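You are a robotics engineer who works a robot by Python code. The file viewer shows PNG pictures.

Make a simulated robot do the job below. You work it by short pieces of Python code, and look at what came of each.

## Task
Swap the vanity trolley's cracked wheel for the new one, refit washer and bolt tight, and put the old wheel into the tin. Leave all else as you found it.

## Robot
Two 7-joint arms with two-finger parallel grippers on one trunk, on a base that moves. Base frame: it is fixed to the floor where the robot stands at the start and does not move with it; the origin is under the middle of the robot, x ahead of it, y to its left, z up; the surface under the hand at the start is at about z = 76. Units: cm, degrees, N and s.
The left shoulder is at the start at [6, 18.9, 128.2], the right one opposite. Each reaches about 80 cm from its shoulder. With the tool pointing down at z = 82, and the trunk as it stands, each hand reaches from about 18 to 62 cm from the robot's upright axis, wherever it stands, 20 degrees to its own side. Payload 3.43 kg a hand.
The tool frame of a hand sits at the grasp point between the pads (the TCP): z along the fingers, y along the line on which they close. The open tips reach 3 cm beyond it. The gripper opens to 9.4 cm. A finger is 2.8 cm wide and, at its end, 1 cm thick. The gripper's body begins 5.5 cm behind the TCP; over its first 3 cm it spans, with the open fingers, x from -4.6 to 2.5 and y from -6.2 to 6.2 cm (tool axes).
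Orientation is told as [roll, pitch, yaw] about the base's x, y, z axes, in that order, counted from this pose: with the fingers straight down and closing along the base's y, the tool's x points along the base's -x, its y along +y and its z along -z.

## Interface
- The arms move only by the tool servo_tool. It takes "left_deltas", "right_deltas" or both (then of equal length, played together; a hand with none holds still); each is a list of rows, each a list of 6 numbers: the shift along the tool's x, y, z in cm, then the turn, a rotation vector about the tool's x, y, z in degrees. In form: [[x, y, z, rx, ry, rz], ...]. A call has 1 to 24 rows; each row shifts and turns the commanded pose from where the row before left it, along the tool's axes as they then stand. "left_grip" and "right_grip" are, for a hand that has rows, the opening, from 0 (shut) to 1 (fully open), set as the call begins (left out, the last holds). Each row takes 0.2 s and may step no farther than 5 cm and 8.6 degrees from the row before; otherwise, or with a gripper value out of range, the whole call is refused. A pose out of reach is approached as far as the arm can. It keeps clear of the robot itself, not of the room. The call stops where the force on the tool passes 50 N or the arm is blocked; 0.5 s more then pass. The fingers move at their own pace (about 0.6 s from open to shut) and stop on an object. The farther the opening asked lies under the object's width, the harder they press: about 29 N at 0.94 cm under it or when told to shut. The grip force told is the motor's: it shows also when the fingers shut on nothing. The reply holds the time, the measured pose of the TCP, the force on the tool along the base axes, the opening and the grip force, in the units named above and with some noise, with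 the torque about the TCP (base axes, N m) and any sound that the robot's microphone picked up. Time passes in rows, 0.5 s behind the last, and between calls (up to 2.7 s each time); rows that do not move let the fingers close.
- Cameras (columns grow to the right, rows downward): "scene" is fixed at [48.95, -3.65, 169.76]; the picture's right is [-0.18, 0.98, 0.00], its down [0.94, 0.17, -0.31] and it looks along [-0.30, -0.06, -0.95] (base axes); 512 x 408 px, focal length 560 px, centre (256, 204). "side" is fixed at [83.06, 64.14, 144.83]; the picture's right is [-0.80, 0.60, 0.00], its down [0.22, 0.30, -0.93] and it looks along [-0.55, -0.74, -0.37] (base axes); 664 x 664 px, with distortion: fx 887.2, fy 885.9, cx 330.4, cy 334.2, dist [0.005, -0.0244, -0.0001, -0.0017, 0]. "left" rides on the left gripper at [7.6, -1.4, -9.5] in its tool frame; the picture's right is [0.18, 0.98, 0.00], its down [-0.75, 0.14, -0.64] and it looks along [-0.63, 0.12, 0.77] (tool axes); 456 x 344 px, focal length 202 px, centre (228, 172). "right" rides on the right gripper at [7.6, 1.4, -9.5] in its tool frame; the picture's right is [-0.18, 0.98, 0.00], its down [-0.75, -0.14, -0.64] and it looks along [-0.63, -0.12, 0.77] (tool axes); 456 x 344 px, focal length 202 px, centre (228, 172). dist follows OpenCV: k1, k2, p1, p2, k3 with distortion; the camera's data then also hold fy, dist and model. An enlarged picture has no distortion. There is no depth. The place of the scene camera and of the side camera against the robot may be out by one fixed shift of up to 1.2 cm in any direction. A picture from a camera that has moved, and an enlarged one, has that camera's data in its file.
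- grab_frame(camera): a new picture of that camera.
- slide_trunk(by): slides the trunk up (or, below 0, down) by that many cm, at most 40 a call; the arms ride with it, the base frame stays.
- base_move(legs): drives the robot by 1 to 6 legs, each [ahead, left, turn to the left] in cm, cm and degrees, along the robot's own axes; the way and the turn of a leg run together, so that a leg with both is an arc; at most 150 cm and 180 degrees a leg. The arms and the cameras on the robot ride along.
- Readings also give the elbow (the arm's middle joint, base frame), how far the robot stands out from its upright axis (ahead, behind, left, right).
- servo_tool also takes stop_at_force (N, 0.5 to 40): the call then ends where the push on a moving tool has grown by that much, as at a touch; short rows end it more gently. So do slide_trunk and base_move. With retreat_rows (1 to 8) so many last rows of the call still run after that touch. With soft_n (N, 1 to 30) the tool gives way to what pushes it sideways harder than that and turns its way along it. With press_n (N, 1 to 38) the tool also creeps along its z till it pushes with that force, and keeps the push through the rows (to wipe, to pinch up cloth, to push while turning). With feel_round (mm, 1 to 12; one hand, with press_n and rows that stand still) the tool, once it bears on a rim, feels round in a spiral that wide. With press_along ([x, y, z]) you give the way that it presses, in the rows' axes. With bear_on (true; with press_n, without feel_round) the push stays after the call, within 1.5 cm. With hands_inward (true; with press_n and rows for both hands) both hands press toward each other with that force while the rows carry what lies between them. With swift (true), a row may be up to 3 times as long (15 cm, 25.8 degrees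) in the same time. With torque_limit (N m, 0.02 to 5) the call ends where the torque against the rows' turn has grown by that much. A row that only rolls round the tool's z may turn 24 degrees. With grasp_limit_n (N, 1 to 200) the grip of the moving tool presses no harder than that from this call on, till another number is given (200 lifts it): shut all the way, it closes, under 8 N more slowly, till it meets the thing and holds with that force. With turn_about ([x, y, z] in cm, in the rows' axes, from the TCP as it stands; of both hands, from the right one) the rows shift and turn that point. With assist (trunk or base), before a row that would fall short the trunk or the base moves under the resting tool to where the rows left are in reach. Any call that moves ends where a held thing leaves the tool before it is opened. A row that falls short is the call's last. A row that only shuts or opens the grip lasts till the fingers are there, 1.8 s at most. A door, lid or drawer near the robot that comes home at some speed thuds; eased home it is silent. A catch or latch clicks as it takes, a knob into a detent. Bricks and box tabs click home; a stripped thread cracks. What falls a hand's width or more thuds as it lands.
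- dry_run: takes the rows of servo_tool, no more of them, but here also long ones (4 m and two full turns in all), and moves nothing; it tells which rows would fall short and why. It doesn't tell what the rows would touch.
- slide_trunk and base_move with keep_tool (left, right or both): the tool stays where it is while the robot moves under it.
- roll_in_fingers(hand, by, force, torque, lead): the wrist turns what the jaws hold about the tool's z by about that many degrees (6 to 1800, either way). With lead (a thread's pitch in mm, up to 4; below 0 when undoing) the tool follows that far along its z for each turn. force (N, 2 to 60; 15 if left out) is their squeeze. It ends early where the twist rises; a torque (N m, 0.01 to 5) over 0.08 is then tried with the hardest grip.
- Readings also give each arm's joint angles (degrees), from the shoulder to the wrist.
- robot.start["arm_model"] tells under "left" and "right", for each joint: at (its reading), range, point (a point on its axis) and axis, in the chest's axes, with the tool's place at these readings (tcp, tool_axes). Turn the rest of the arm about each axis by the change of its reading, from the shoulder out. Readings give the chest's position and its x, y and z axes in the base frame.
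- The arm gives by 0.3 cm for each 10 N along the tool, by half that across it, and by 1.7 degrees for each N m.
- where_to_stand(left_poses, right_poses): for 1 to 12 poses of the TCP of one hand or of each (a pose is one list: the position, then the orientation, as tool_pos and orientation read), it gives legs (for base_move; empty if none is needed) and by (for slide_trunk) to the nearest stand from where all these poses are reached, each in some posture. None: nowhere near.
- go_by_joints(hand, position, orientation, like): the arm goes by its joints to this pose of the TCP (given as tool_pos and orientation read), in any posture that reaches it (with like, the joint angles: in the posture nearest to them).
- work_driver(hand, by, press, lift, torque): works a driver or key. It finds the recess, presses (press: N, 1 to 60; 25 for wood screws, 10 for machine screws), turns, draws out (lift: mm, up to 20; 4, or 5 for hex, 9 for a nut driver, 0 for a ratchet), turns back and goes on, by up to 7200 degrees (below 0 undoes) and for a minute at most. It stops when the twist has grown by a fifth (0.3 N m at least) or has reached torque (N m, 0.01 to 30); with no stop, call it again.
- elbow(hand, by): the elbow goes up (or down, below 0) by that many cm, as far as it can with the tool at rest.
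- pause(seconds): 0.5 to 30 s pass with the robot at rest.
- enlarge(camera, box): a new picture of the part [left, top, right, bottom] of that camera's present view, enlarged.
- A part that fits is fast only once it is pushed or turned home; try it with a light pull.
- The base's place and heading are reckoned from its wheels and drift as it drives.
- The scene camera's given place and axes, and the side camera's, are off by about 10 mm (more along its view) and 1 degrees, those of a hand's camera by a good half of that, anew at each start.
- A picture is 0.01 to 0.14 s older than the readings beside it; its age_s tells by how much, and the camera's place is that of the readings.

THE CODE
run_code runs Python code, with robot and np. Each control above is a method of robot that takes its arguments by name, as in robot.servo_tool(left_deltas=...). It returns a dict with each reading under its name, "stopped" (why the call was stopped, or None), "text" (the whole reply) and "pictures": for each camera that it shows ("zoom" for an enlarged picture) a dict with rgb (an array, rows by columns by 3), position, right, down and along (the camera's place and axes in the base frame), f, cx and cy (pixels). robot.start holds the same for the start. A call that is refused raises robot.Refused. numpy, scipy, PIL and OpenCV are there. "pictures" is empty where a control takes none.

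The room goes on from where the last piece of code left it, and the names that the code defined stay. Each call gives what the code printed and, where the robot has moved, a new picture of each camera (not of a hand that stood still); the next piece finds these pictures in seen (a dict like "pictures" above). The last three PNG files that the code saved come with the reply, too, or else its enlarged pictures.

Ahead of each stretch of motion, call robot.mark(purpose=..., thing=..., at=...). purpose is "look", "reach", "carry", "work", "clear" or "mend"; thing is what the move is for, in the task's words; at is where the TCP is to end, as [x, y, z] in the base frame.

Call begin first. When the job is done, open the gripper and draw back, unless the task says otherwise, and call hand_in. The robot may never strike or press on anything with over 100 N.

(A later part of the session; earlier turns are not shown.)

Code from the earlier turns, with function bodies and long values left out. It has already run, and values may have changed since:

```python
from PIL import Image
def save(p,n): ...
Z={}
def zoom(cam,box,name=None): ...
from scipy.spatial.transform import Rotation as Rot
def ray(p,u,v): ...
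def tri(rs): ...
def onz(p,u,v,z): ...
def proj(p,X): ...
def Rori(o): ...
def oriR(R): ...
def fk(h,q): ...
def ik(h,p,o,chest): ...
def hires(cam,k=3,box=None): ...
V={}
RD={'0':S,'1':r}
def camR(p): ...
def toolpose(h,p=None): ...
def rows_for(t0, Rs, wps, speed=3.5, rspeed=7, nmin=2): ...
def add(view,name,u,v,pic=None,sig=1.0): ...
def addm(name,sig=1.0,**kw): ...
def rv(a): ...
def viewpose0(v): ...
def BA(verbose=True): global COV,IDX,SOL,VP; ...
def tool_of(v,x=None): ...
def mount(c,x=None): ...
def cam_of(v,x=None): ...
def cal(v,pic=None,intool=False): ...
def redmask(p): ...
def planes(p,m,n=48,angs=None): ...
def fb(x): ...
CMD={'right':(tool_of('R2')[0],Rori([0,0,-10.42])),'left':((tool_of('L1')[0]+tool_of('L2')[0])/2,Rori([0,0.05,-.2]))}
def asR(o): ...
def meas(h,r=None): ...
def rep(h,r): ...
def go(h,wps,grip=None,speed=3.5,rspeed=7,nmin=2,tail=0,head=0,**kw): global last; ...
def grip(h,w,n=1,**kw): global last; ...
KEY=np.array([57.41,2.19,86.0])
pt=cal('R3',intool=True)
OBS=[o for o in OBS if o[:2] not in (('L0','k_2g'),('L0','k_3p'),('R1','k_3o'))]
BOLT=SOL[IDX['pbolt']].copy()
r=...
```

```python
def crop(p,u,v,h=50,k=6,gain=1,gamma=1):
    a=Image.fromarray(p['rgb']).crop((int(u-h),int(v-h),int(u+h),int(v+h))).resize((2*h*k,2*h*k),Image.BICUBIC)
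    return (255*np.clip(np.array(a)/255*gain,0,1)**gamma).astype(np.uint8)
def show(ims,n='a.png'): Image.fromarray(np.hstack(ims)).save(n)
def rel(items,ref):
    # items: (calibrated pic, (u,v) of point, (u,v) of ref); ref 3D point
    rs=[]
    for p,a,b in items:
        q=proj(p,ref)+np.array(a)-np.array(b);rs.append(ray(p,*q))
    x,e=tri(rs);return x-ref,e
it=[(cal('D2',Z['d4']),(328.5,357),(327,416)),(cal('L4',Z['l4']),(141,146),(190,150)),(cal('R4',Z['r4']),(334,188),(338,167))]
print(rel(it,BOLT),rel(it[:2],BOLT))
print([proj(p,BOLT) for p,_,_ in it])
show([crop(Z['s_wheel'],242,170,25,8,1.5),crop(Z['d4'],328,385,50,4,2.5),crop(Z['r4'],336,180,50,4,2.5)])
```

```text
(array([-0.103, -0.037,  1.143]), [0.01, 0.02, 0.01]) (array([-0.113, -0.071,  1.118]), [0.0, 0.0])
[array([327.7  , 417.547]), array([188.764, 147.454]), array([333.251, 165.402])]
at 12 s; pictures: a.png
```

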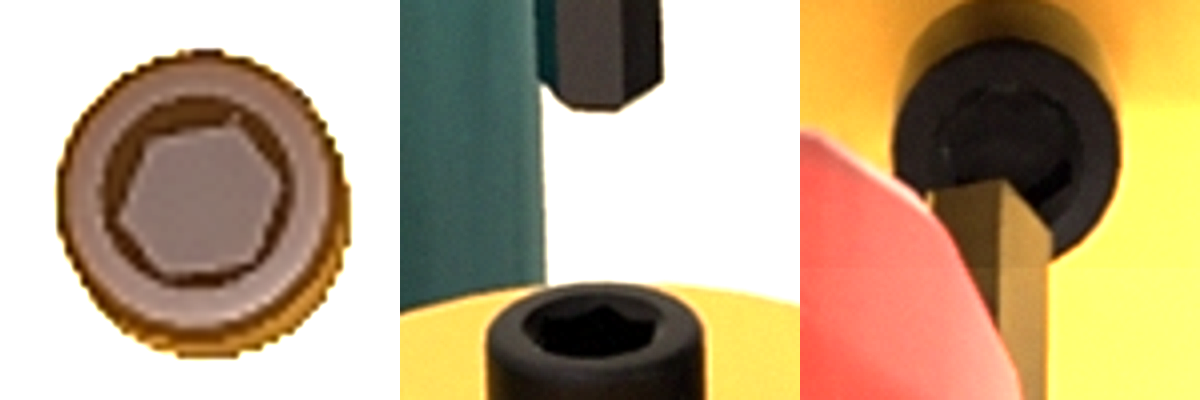

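```python
DRV=CMD['right'][0]+[.10,.05,-.6]
robot.mark(purpose='work',thing='bolt',at=list(DRV-[0,0,.8]))
go('right',[(DRV,-10.42)])
last=r=robot.work_driver(hand='right',by=-360,press=10,lift=5,torque=1.3)
print(r['text'])
Z['d5']=zoom('side',[180,340,290,450]);Z['l5']=hires('left',6,[0,0,76,57])
save(Z['d5'],'a.png');save(Z['l5'],'b.png')
```

```text
right meas [ 41.24  -9.72 110.75] [ -0.     0.1  -10.55] cmd [ 41.24  -9.68 111.  ] F [-0.8, -0.1, 0.0] T [0.0, -0.02, 0.01] w 2.05 g 28.4 stop None chest z 128.33 q [-3.0, 8.5, 23.7, 128.1, -0.1, 19.8, 13.4]
    right joints allow a turn about the tool's z of: [160.0, -180.0]
time: 52.8
left_tool_pos: [43.64, 14.43, 121.42]
left_orientation: [0.0, 0.1, -0.1]
left_contact_force: [0.3, 0.1, 0.2]
left_torque: [0.0, 0.0, -0.01]
left_gripper_width: 9.38
left_grip_force: 0.0
left_joint angles: [-23.5, 8.5, 4.7, 122.0, 0.0, 44.8, 23.5]
left_elbow: [23.97, 23.06, 158.88]
right_tool_pos: [41.18, -9.72, 110.16]
right_orientation: [0.2, 0.1, 2.2]
right_contact_force: [0.9, 0.7, -0.6]
right_torque: [0.04, -0.06, -0.01]
right_gripper_width: 2.05
right_grip_force: 28.6
right_joint angles: [-2.7, 6.3, 29.3, 125.0, 0.6, 19.5, -0.3]
right_elbow: [28.78, -10.15, 154.93]
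trunk travel left (down, up): [-85.6, 13.4]
robot x, y, heading: [9.2, 8.3, -0.4]
stands out: [39.7, 25.8, 27.5, 26.5]
chest position: [9.28, 8.06, 128.33]
chest axes: [[1.0, -0.0043, -0.0011], [0.0043, 1.0, 0.0], [0.0011, 0.0, 1.0]]
turned: -359.0
at 53 s; pictures: scene, right, side, a.png, b.png
```

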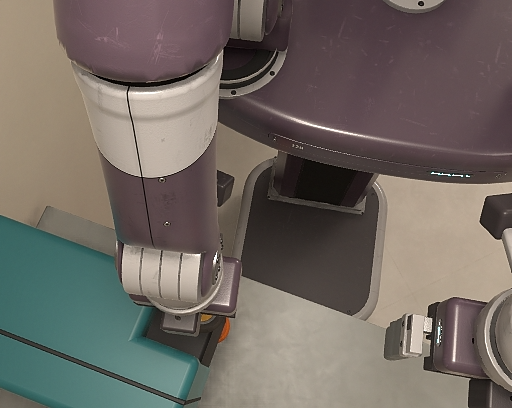

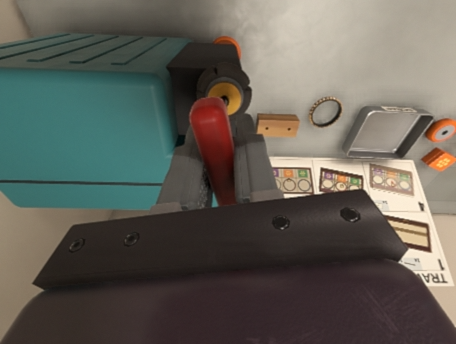

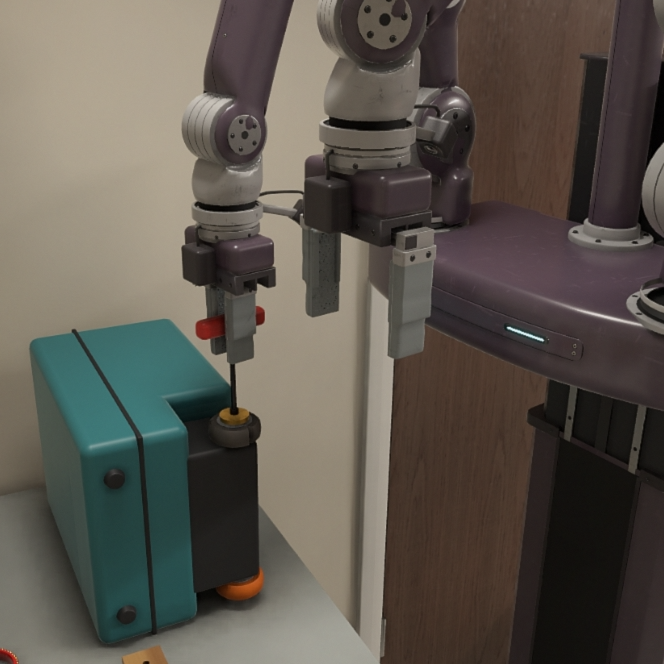

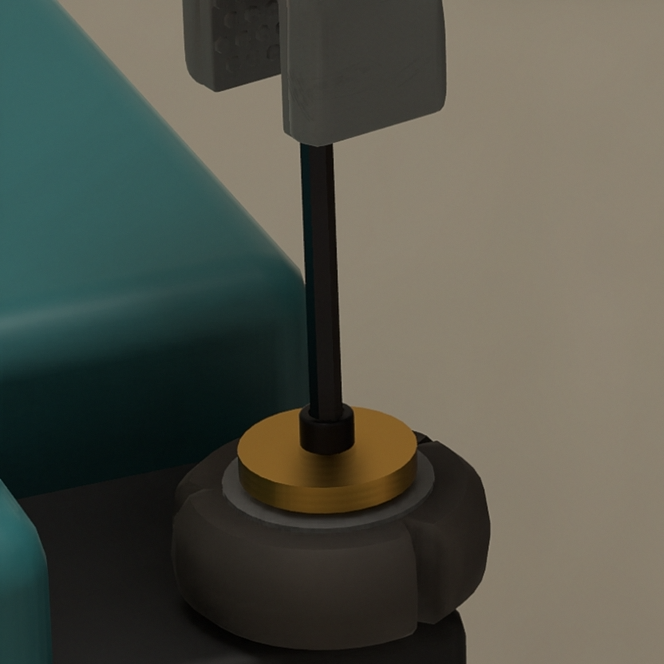

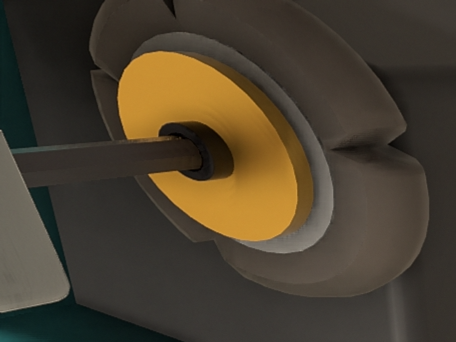

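```python
RD['5']=r;V['R5']=hires('right')
CMD['right']=meas('right');CMD['left']=(np.array([43.6,14.49,121.39]),Rori([0,.08,-.17]))
def rows_n(t0,Rs,wps,n):
    pts=np.array([np.r_[t0,0,0,0]]+[np.r_[p,np.degrees(Rot.from_matrix(R@Rs.T).as_rotvec())] for p,R in wps])
    return rows_for(t0,Rs,wps,speed=350,rspeed=700,nmin=n)
def go2(lw,rw,n,lg=None,rg=None,ldelay=0,rdelay=0,test=False,**kw):
    global last
    a={};W={};tr={}
    for h,w,g,dl,od in (('left',lw,lg,ldelay,rdelay),('right',rw,rg,rdelay,ldelay)):
        W[h]=[(np.array(p,float),asR(o)) for p,o in w]
        rows=rows_n(*CMD[h],W[h],n-dl-od);assert len(rows)==n-dl-od
        a[h+'_deltas']=[[0]*6]*dl+rows+[[0]*6]*od
        if g is not None: a[h+'_grip']=g/9.4
        t,R=CMD[h];tr[h]=[]
        for x in a[h+'_deltas']: t=t+R@np.array(x[:3]);R=R@rv(x[3:]);tr[h].append(t)
    print('least gap',np.linalg.norm((np.array(tr['left'])-tr['right'])[:,:2],axis=1).min())
    if test: return np.c_[tr['left'],tr['right']]
    last=robot.servo_tool(**a,**kw)
    for h in W:
        CMD[h]=W[h][-1] if not last['stopped'] else meas(h)
        rep(h,last)
    return last
t=CMD['right'][0]
LW=[([BOLT[0],BOLT[1],112],-45)];RW=[(t+[0,0,3],2.2),([42,-32,121],30)]
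print(go2(LW,RW,15,ldelay=2,test=True))
print(ik('right',[42,-32,121],[0,0,30],np.array([9.3,8.06,128.3])))
robot.mark(purpose='reach',thing='bolt',at=[BOLT[0],BOLT[1],103.3])
go2(LW,RW,15,lg=2.4,ldelay=2)
last=r=robot.slide_trunk(by=-6)
for h in CMD: CMD[h]=(CMD[h][0]-[0,0,6],CMD[h][1]);rep(h,r)
RD['6']=r;V['L6']=hires('left');V['R6']=hires('right')
Z['d6']=zoom('side',[180,340,290,450])
save(V['L6'],'a.png');save(V['R6'],'b.png');save(Z['d6'],'c.png')
```

```text
least gap 21.065533216597736
[[ 43.6    14.49  121.39   41.163  -9.72  110.915]
 [ 43.6    14.49  121.39   41.163  -9.72  112.642]
 [ 43.534  13.843 121.139  41.168  -9.858 114.117]
 [ 43.382  12.344 120.558  41.192 -10.492 115.41 ]
 [ 43.157  10.129 119.7    41.235 -11.626 116.606]
 [ 42.932   7.915 118.841  41.295 -13.241 117.689]
 [ 42.707   5.7   117.983  41.373 -15.323 118.645]
 [ 42.482   3.486 117.124  41.469 -17.854 119.459]
 [ 42.257   1.271 116.266  41.58  -20.817 120.116]
 [ 42.032  -0.943 115.407  41.707 -24.195 120.602]
 [ 41.807  -3.157 114.549  41.849 -27.973 120.901]
 [ 41.582  -5.372 113.69   41.953 -30.749 120.991]
 [ 41.357  -7.586 112.832  42.    -32.    121.   ]
 [ 41.205  -9.085 112.251  42.    -32.    121.   ]
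 [ 41.139  -9.733 112.     42.    -32.    121.   ]]
(array([ 38.,   9.,  14., 110.,  -0.,  47., -68.]), 0.0)
least gap 21.065533216597736
left meas [ 41.05  -9.84 111.99] [ -0.     0.05 -45.02] cmd [ 41.14  -9.73 112.  ] F [-0.5, 0.2, -1.1] T [0.01, -0.01, -0.01] w 2.44 g 0.1 stop None chest z 128.35 q [-54.6, 38.6, 5.5, 92.1, -0.1, 43.7, 9.8]
    left joints allow a turn about the tool's z of: [180.0, -160.0]
    right joints allow a turn about the tool's z of: [240.0, -100.0]
right meas [ 41.87 -32.09 120.92] [-0.06  0.07 29.87] cmd [ 42. -32. 121.] F [-0.7, -0.3, -0.5] T [0.01, 0.05, 0.0] w 2.05 g 28.7 stop None chest z 128.35 q [37.9, 7.9, 15.4, 109.2, -0.2, 47.3, -67.9]
    left joints allow a turn about the tool's z of: [180.0, -160.0]
    right joints allow a turn about the tool's z of: [240.0, -100.0]
right meas [ 41.72 -32.1  115.  ] [-0.1   0.11 29.93] cmd [ 42. -32. 115.] F [1.0, -0.4, -0.3] T [0.02, 0.02, -0.02] w 2.05 g 29.0 stop None chest z 122.36 q [38.0, 6.8, 17.4, 108.0, -0.2, 47.7, -68.0]
left meas [ 41.09  -9.7  105.99] [  0.04  -0.01 -45.03] cmd [ 41.14  -9.73 106.  ] F [-0.2, -1.1, -0.6] T [-0.03, -0.01, -0.01] w 2.44 g 0.0 stop None chest z 122.36 q [-54.5, 39.5, 3.9, 93.1, -0.1, 43.4, 9.8]
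at 58 s; pictures: scene, right, left, side, a.png, b.png, c.png
```

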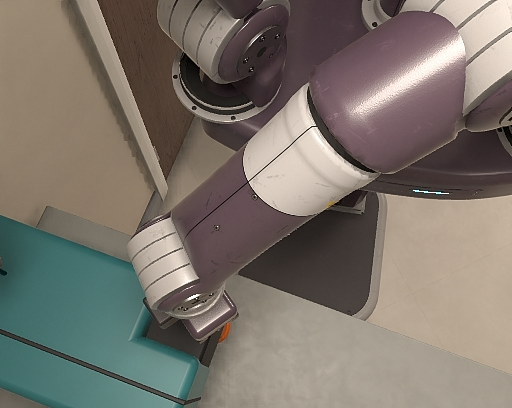

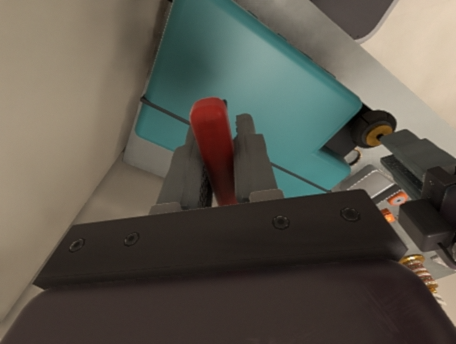

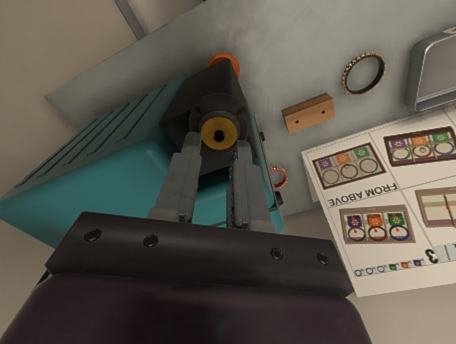

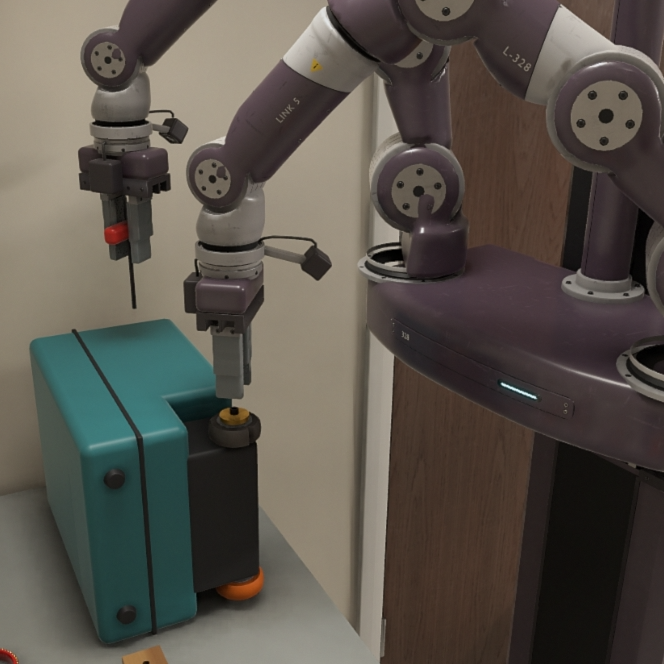

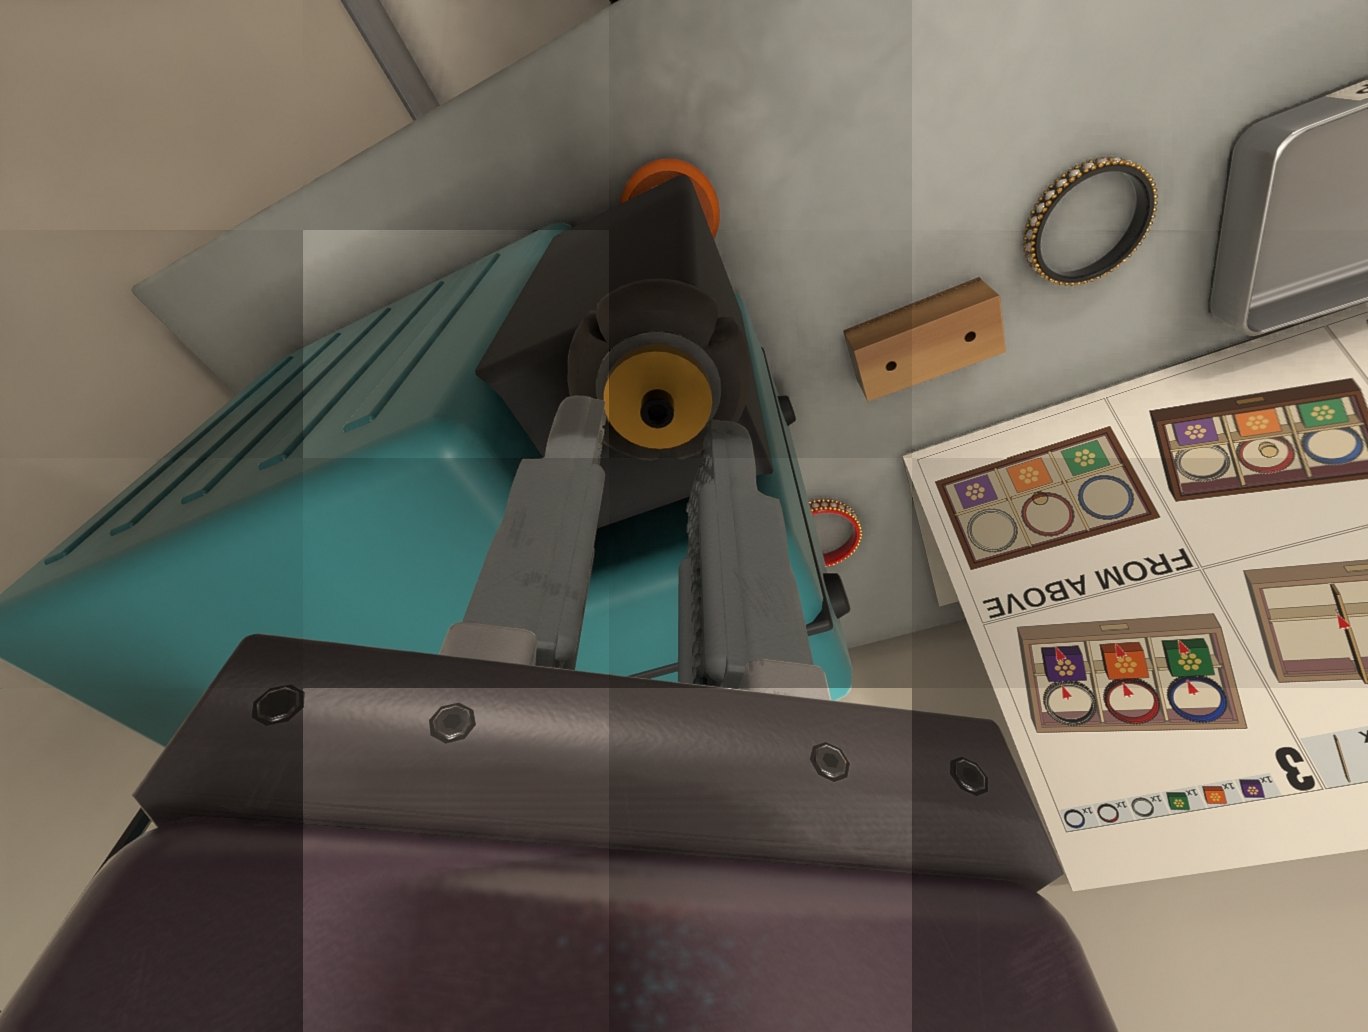

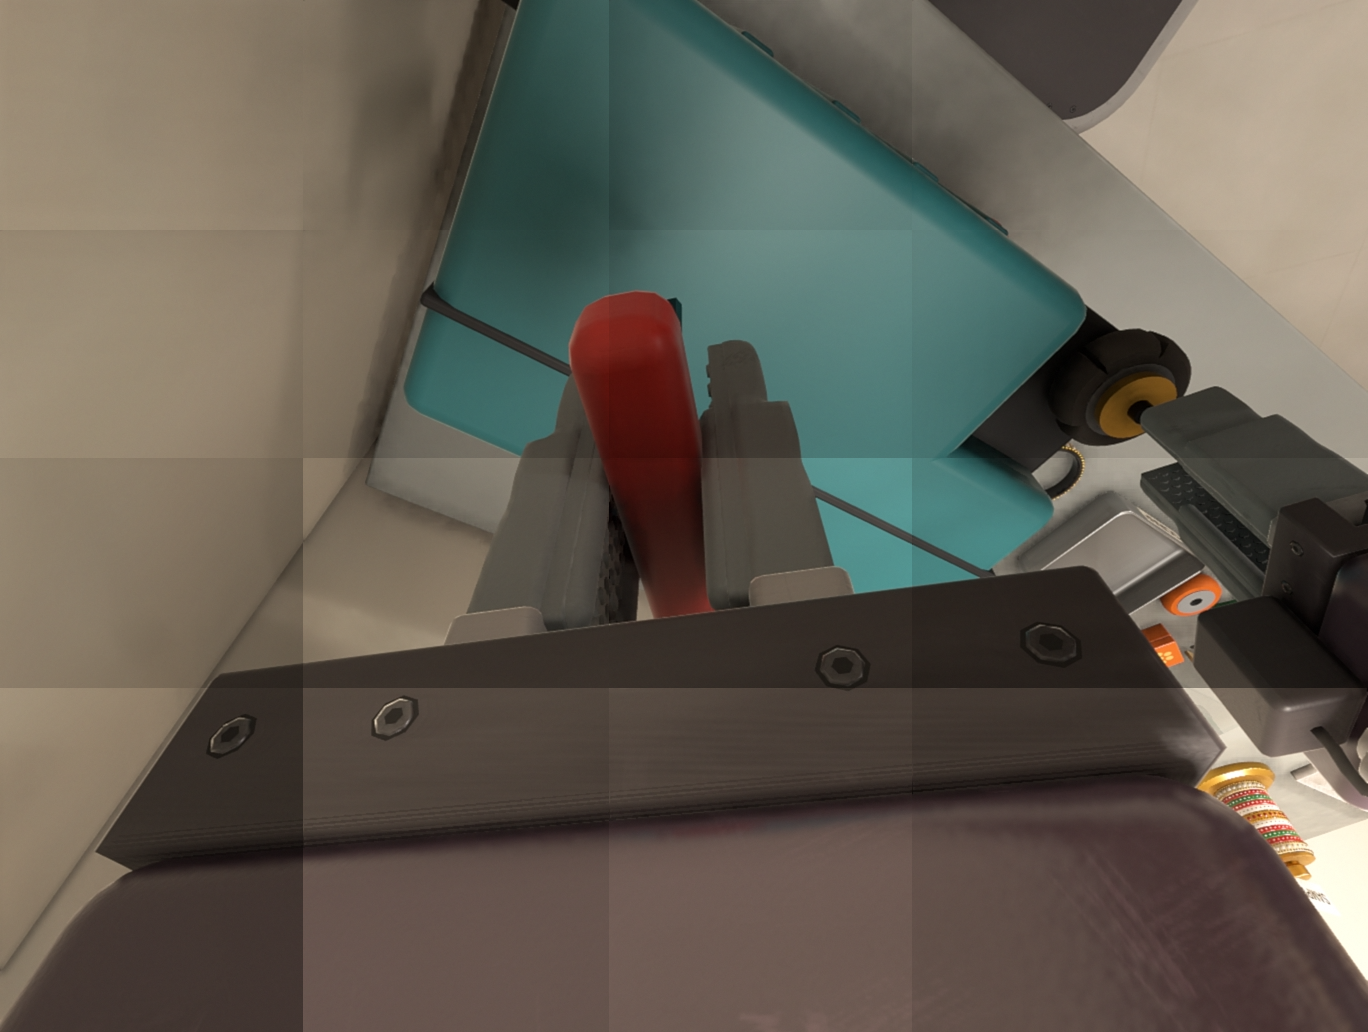

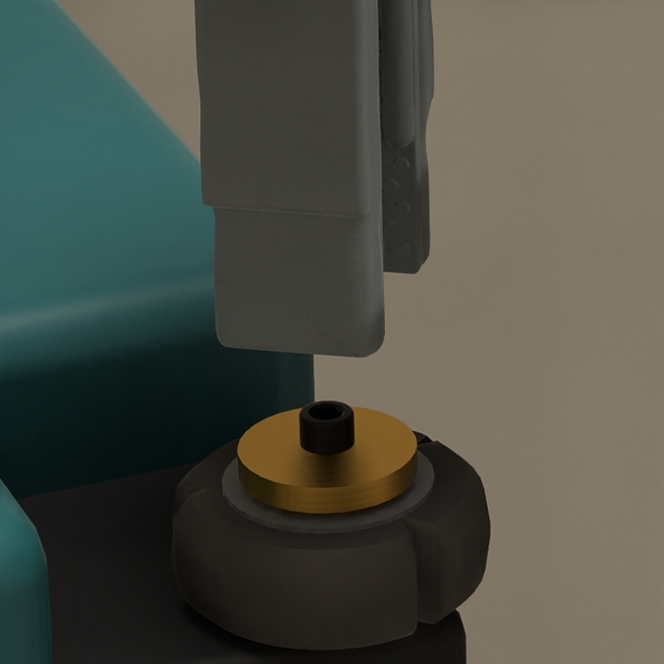

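```python
Z['l6']=hires('left',6,[180,105,256,162]);Z['r6']=hires('right',6,[345,105,421,162])
addm('hole2',L6=(891,366));addm('b_fl',1.5,L6=(870,401));addm('b_fr',1.5,L6=(1005,351));addm('b_nr',1.5,L6=(999,293));addm('b_nl',1.5,L6=(855,349))
addm('k_a',L6=(904,456));addm('k_1p',L6=(975.5,492));addm('k_2p',L6=(1196,432));addm('k_2o',L6=(1258.5,422));addm('k_2g',L6=(1323,412))
addm('hole1',L6=(970,336),R1=(982,338))
addm('neww',L1=(866.5,442),R6=(1197,601.5),L2=(866.5,442))
addm('tcorner',2,L6=(132,290),S0=(96,412),S1=(96,412))
add('L6',('g','L6','tip',1,-1),604,401,sig=2.5);add('L6',('g','L6','tip',1,1),712,421,sig=2.5)
add('D2',('g','L6','tip',1,-1),420,274,Z['d6'],3)
add('R6',('g','L6','tip',-1,1),1141,476,sig=2.5)
add('L4','bolt',190.5,150.5,Z['l4'],2);add('R4','bolt',338,167.5,Z['r4'],2)
show([crop(Z['l6'],235,190,50,5,3),crop(Z['d6'],327,420,50,5,3)])
save(V['R5'],'b.png');save(V['R4'],'c.png')
```

```text
at 58 s; pictures: a.png, b.png, c.png
```

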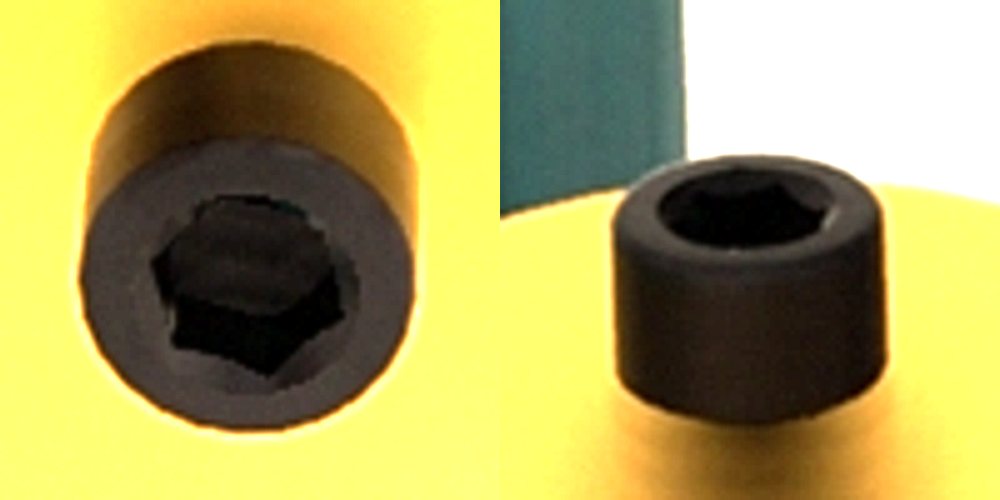

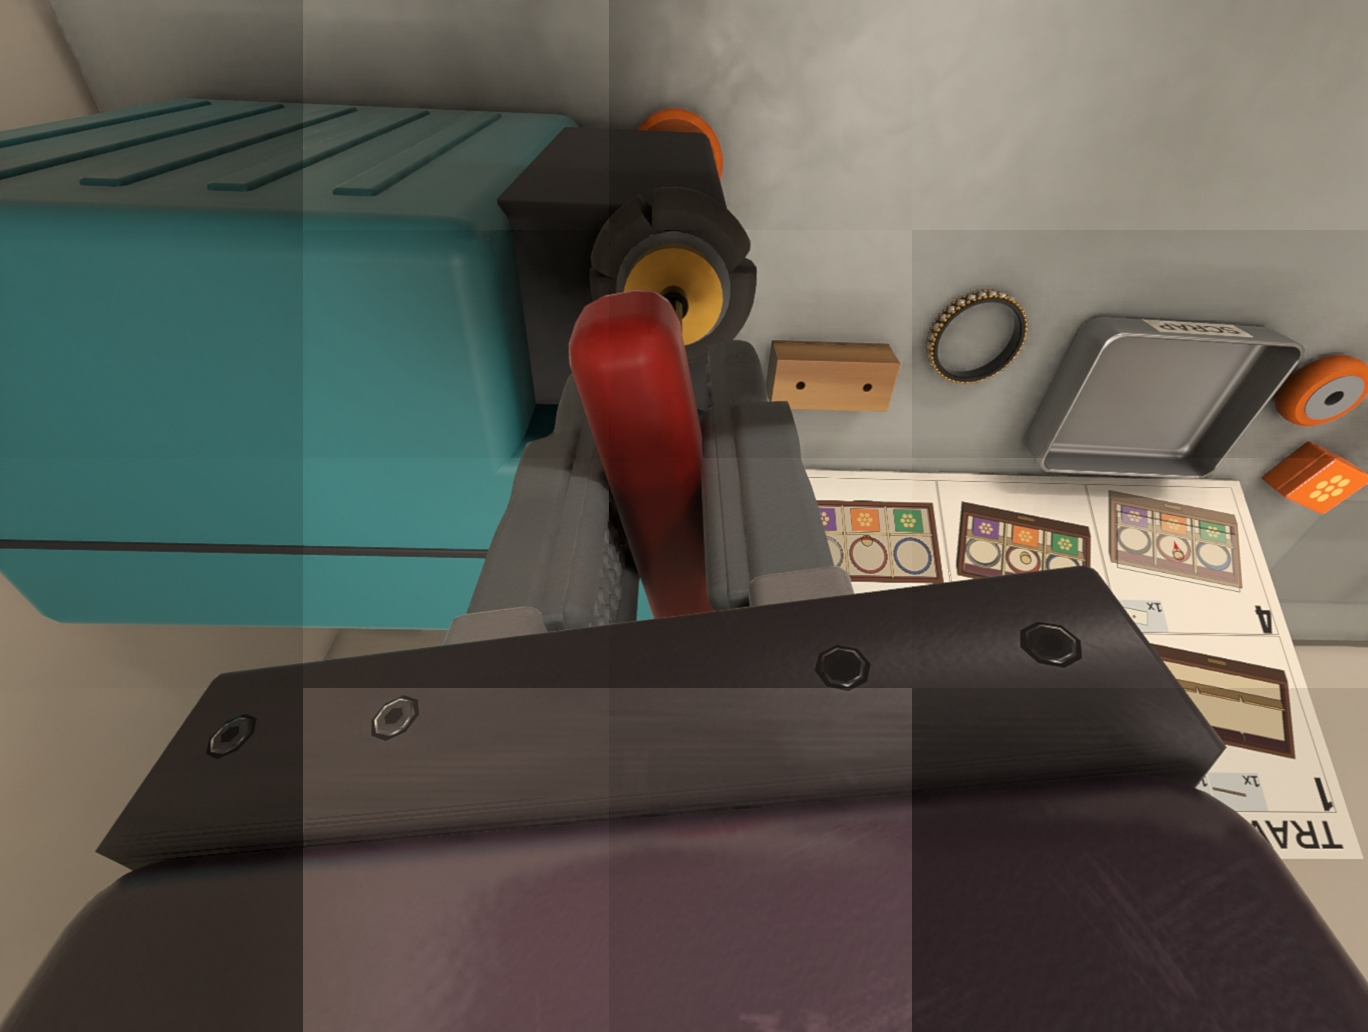

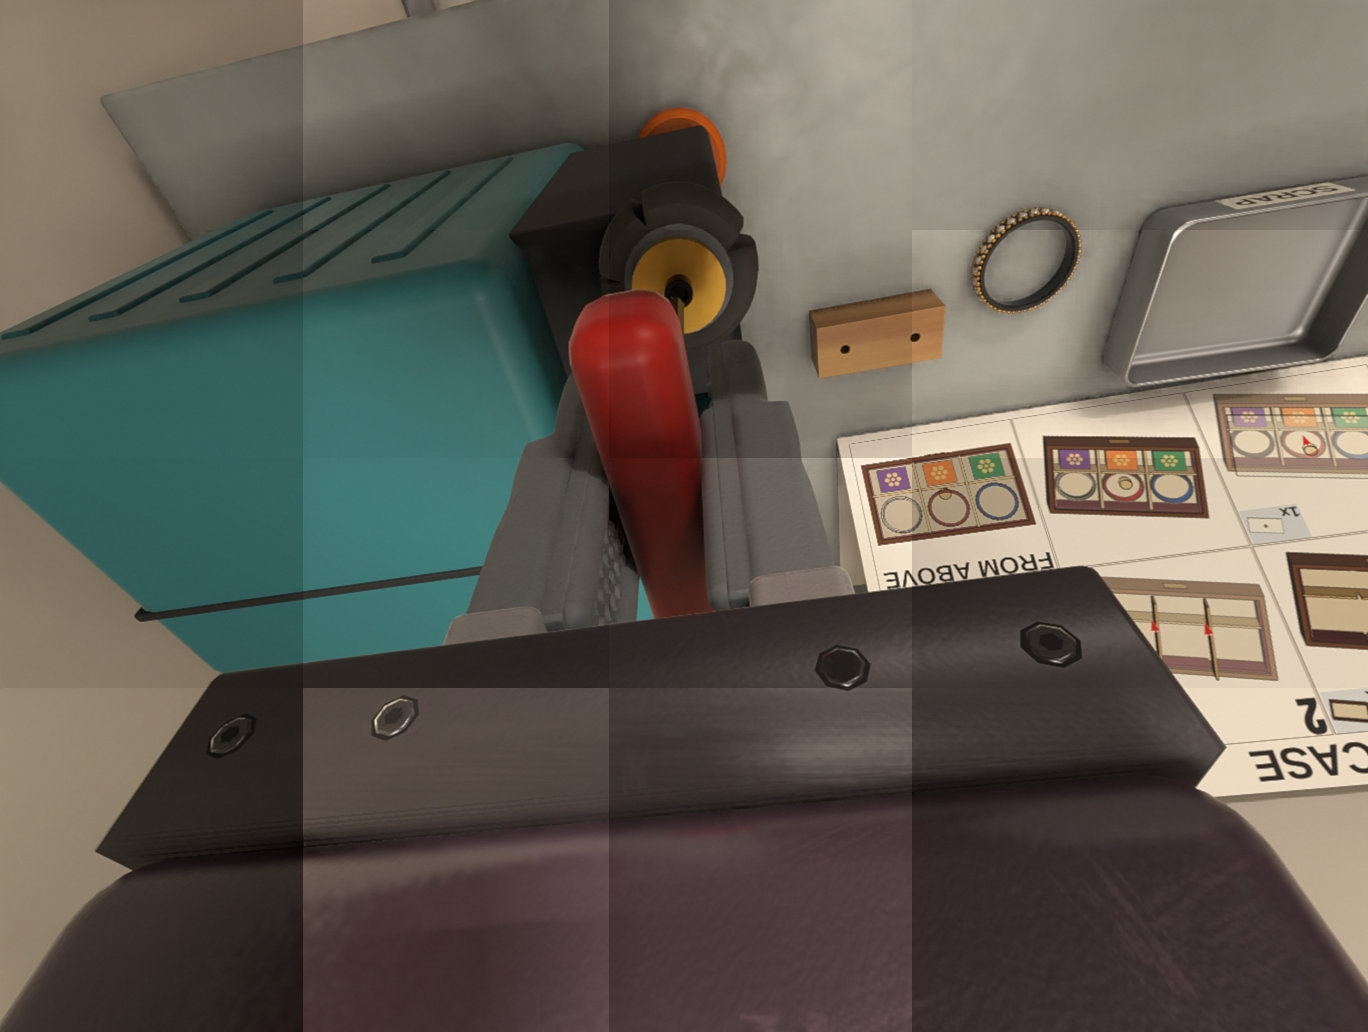

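```python
addm('hole2',R5=(800.5,385.5),R4=(845,349));addm('hole1',R5=(867.5,387),R4=(915,337.5))
addm('neww',R5=(1334,398));addm('k_b',R5=(1240,481));addm('k_a',R4=(838,438));addm('k_1p',R4=(893,479.5))
addm('k_2p',R4=(1074,459),R5=(985.5,527.5));addm('k_2o',R4=(1121.5,460),R5=(1026,535));addm('k_2g',R4=(1169,461),R5=(1066.5,543));addm('k_dot',R4=(1266,525.5),R5=(1134,615.5))
addm('b_fr',1.5,R4=(942,357),R5=(888,411));addm('b_nr',1.5,R4=(945,305),R5=(899,362));addm('b_fl',1.5,R4=(819,377));addm('tcorner',2,R4=(101,98))
p=cal('L6',Z['l6']);q=np.array([234.4,197.2])+proj(p,BOLT)-proj(p,BOLT+[0,0,.095]);add('L6','bolt',*q,Z['l6'],1.5)
BA(['L','R','D','L6','R6','R5','R4','gtip','pbolt','phole2','phole1','pneww','ptcorner'])
BOLT=SOL[IDX['pbolt']].copy()
for v in ('L6','R5','R4'):
    t,R=tool_of(v);print(v,t,oriR(R),'bolt in tool',R.T@(BOLT-t))
p=cal('D2',Z['d6']);t,R=tool_of('L6')
print([proj(p,t+R@np.array(a)) for a in ([1.4,2.22,3],[-1.4,2.22,3],[1.4,-1.22,3],[1.4,1.22,2.5],[-1.4,2.1,2.5])])
```

```text
rms 0.45796055558655546 [(('L0', 'k_2o'), array([-2.1, -1.6]))]
L [ 1.102  0.579 -0.519  0.065  0.605 -0.415] +- [0.05 0.02 0.09 0.06 0.1  0.08]
R [-0.468  0.171 -0.11  -0.236 -0.285 -0.19 ] +- [0.04 0.02 0.09 0.06 0.11 0.08]
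D [ 1.764  0.399 -0.042  0.915  0.296 -0.298] +- [0.23 0.21 0.23 0.12 0.14 0.14]
L6 [-0.017 -0.059  0.038  0.035 -0.04   0.021] +- [0.04 0.04 0.05 0.07 0.07 0.06]
R4 [-0.024 -0.011  0.01  -0.     0.027  0.061] +- [0.04 0.04 0.06 0.07 0.06 0.06]
R5 [-0.004 -0.011 -0.    -0.011  0.008 -0.032] +- [0.06 0.05 0.06 0.06 0.07 0.06]
R6 [ 0.005 -0.001  0.003 -0.004 -0.022 -0.05 ] +- [0.06 0.07 0.06 0.07 0.08 0.07]
gtip [1.358 0.08  3.026] +- [0.02 0.02 0.08]
pbolt [ 41.142  -9.682 100.688] +- [0.04 0.04 0.1 ]
phole1 [57.404  2.269 79.263] +- [0.08 0.06 0.12]
phole2 [56.499 -2.657 79.267] +- [0.06 0.05 0.12]
pneww [64.447 38.716 78.067] +- [0.16 0.18 0.24]
ptcorner [ 25.437 -42.313  75.255] +- [0.26 0.92 1.1 ]
L6 [ 41.069  -9.756 106.026] [  0.096  -0.018 -45.007] bolt in tool [0.002 0.095 5.338]
R5 [ 41.159  -9.731 110.124] [0.158 0.09  2.149] bolt in tool [0.    0.024 9.436]
R4 [ 41.03   -9.806 111.365] [ -0.079   0.169 -10.538] bolt in tool [-0.119  0.157 10.676]
[array([374.521, 358.747]), array([217.36 , 346.677]), array([418.773, 274.247]), array([387.05 , 307.891]), array([218.146, 317.846])]
at 58 s; pictures: none, as the robot has not moved
```

```python
t,R=CMD['left'];HEAD=t+R@np.array([0,.09,2.80]);print(HEAD)
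robot.mark(purpose='reach',thing='bolt',at=list(HEAD))
r=go('left',[(HEAD,-45)],speed=1.2)
RD['7']=r;V['L7']=robot.grab_frame(camera='left')['pictures']['left']
Z['d7']=zoom('side',[180,340,290,450]);Z['l7']=hires('left',6,[180,120,256,177])
robot.mark(purpose='work',thing='bolt',at=list(HEAD+[0,0,.5]))
last=r=robot.roll_in_fingers(hand='left',by=-1800,force=15,lead=-1);rep('left',r)
Z['d8']=zoom('side',[180,340,290,450]);Z['l8']=hires('left',6,[180,120,256,177])
show([Z['d7']['rgb'],Z['d8']['rgb']]);show([Z['l7']['rgb'],Z['l8']['rgb']],'b.png')
```

```text
[ 41.203  -9.669 103.2  ]
left meas [ 41.18  -9.8  103.19] [ -0.03   0.05 -45.04] cmd [ 41.2   -9.67 103.2 ] F [-0.2, -0.6, 1.2] T [-0.04, 0.02, 0.04] w 2.45 g 0.2 stop None chest z 122.36 q [-54.4, 42.1, 5.5, 92.6, 0.0, 39.7, 9.6]
    left joints allow a turn about the tool's z of: [180.0, -160.0]
left meas [ 41.24  -9.61 104.16] [ 0.71  0.18 97.24] cmd [ 41.2   -9.67 103.2 ] F [0.4, 0.0, -0.2] T [-0.01, -0.03, 0.0] w 0.86 g 18.2 stop it has come off its thread and is still held chest z 122.36 q [-54.1, 31.7, 24.4, 80.1, 1.0, 44.0, 150.9]
    fingers rolled: -1580.0
    strokes: 10
    stopped: it has come off its thread and is still held
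at 119 s; pictures: scene, left, side, a.png, b.png
```

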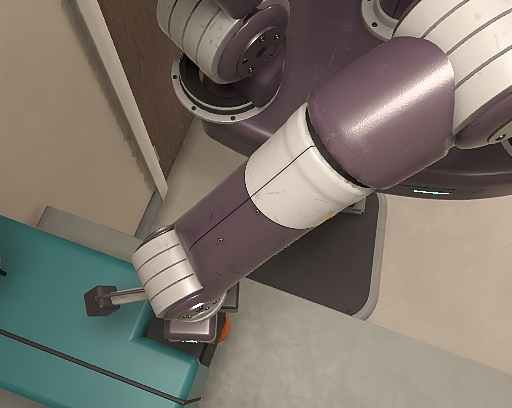

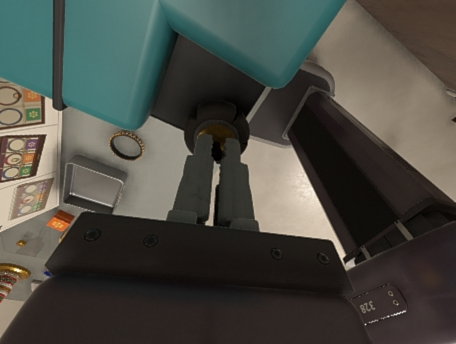

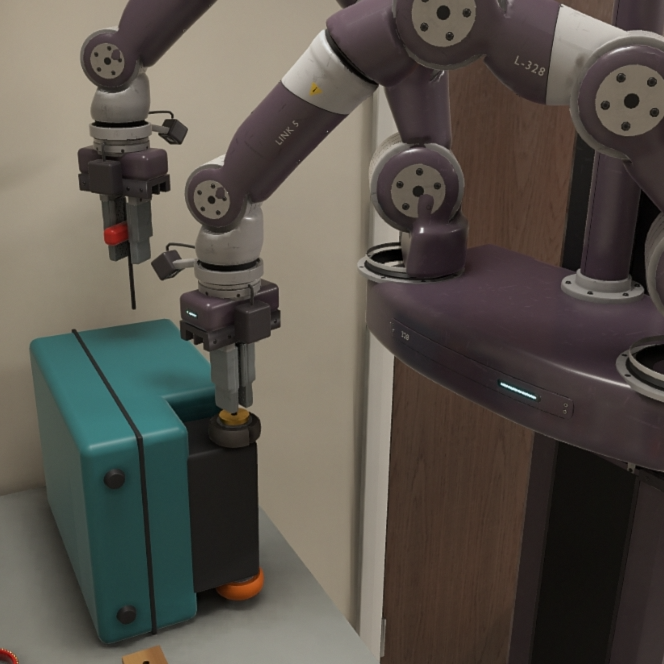

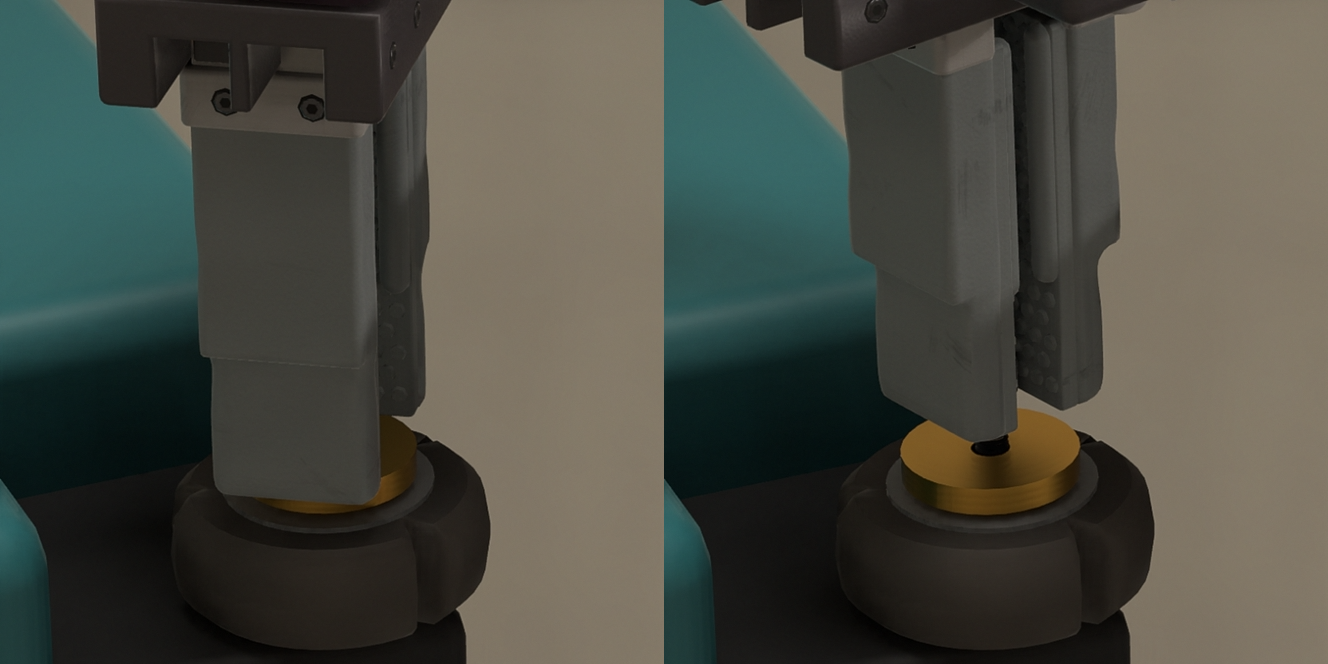

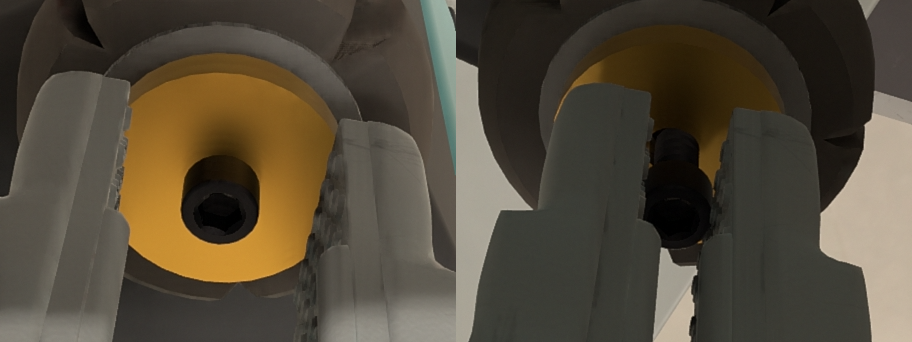

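```python
RD['8']=r;V['L8']=hires('left')
nT=np.array([.1805,.9836,0])
for nm,it in (('zip',[('L1',371,216),('R2',407,190),('R3',273,285)]),('foot low',[('R2',417,280),('R3',278,428),('L1',356,264)]),('foot up',[('R2',165,547),('L1',237,352),('D1',230,959)])):
    x,e=tri([ray(cal(v),a,b) for v,a,b in it]);print(nm,x,e,x@nT)
H2=SOL[IDX['phole2']].copy();print(H2@nT)
CMD['left']=meas('left');t,R=CMD['left']
robot.mark(purpose='carry',thing='bolt',at=[H2[0],H2[1],82.4])
up=-R[:,2]
rows=[[0,0,-.3,0,0,0],[0,0,-.6,0,0,0],[0,0,-.8,0,0,0]]
wps=[(np.array([t[0],t[1]+.3,108]),asR(92)),(np.array([49,0,107]),asR(40)),(np.array([56,-1.2,97]),asR(-10.4)),(np.array([H2[0],H2[1],89]),asR(-10.4)),(np.array([H2[0],H2[1],85.2]),asR(-10.4))]
rr=rows_for(t+up*1.7,R,wps,speed=4.6,rspeed=8.4);print(len(rr))
```

```text
zip [52.316 -9.741 75.78 ] [0.05, 0.04, 0.01] -0.13860805021136188
foot low [55.212 -9.783 79.773] [0.06, 0.11, 0.11] 0.34341322458084494
foot up [55.225 -9.847 96.821] [0.11, 0.09, 0.05] 0.2829473025583416
7.584886798848003
Traceback (most recent call last):
  File "code23", line 11, in <module>
    rr=rows_for(t+up*1.7,R,wps,speed=4.6,rspeed=8.4);print(len(rr))
  File "code9", line 31, in rows_for
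    assert n<=24,n
           ^^^^^
AssertionError: 25
at 119 s; pictures: 371_zoom.png, 372_zoom.png, 373_zoom.png
```

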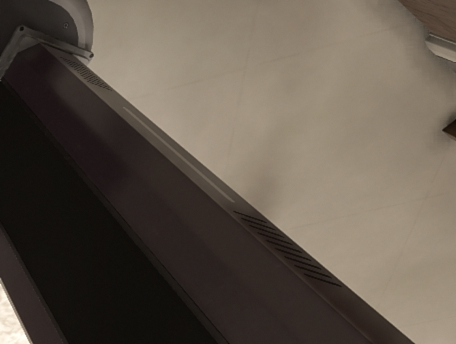

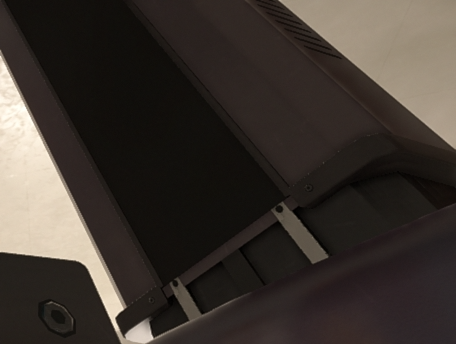

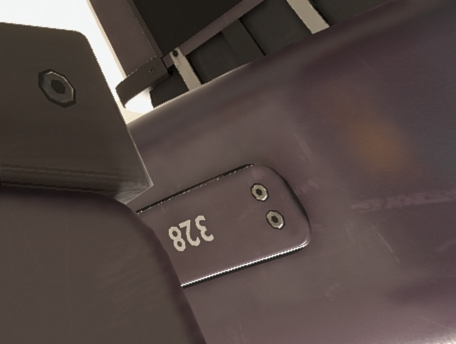

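```python
r=go('left',[(t+[0,0,2.6],R)],speed=.9)
RD['9']=r;V['L9']=robot.grab_frame(camera='left')['pictures']['left']
Z['d9']=zoom('side',[180,340,290,450]);Z['l9']=hires('left',6,[180,110,256,167]);Z['r9']=hires('right',6,[345,105,421,162])
save(Z['d9'],'a.png');show([crop(Z['l9'],228,171,170,2,2),crop(Z['r9'],228,171,170,2,1.5)],'b.png')
```

```text
left meas [ 41.09  -9.62 106.75] [ 0.72  0.14 97.31] cmd [ 41.24  -9.61 106.76] F [-1.0, -0.3, 0.5] T [0.02, 0.01, -0.01] w 0.86 g 17.9 stop None chest z 122.36 q [-54.1, 29.1, 23.1, 80.8, 0.9, 47.1, 151.0]
    left joints allow a turn about the tool's z of: [320.0, -20.0]
at 120 s; pictures: scene, left, side, a.png, b.png
```

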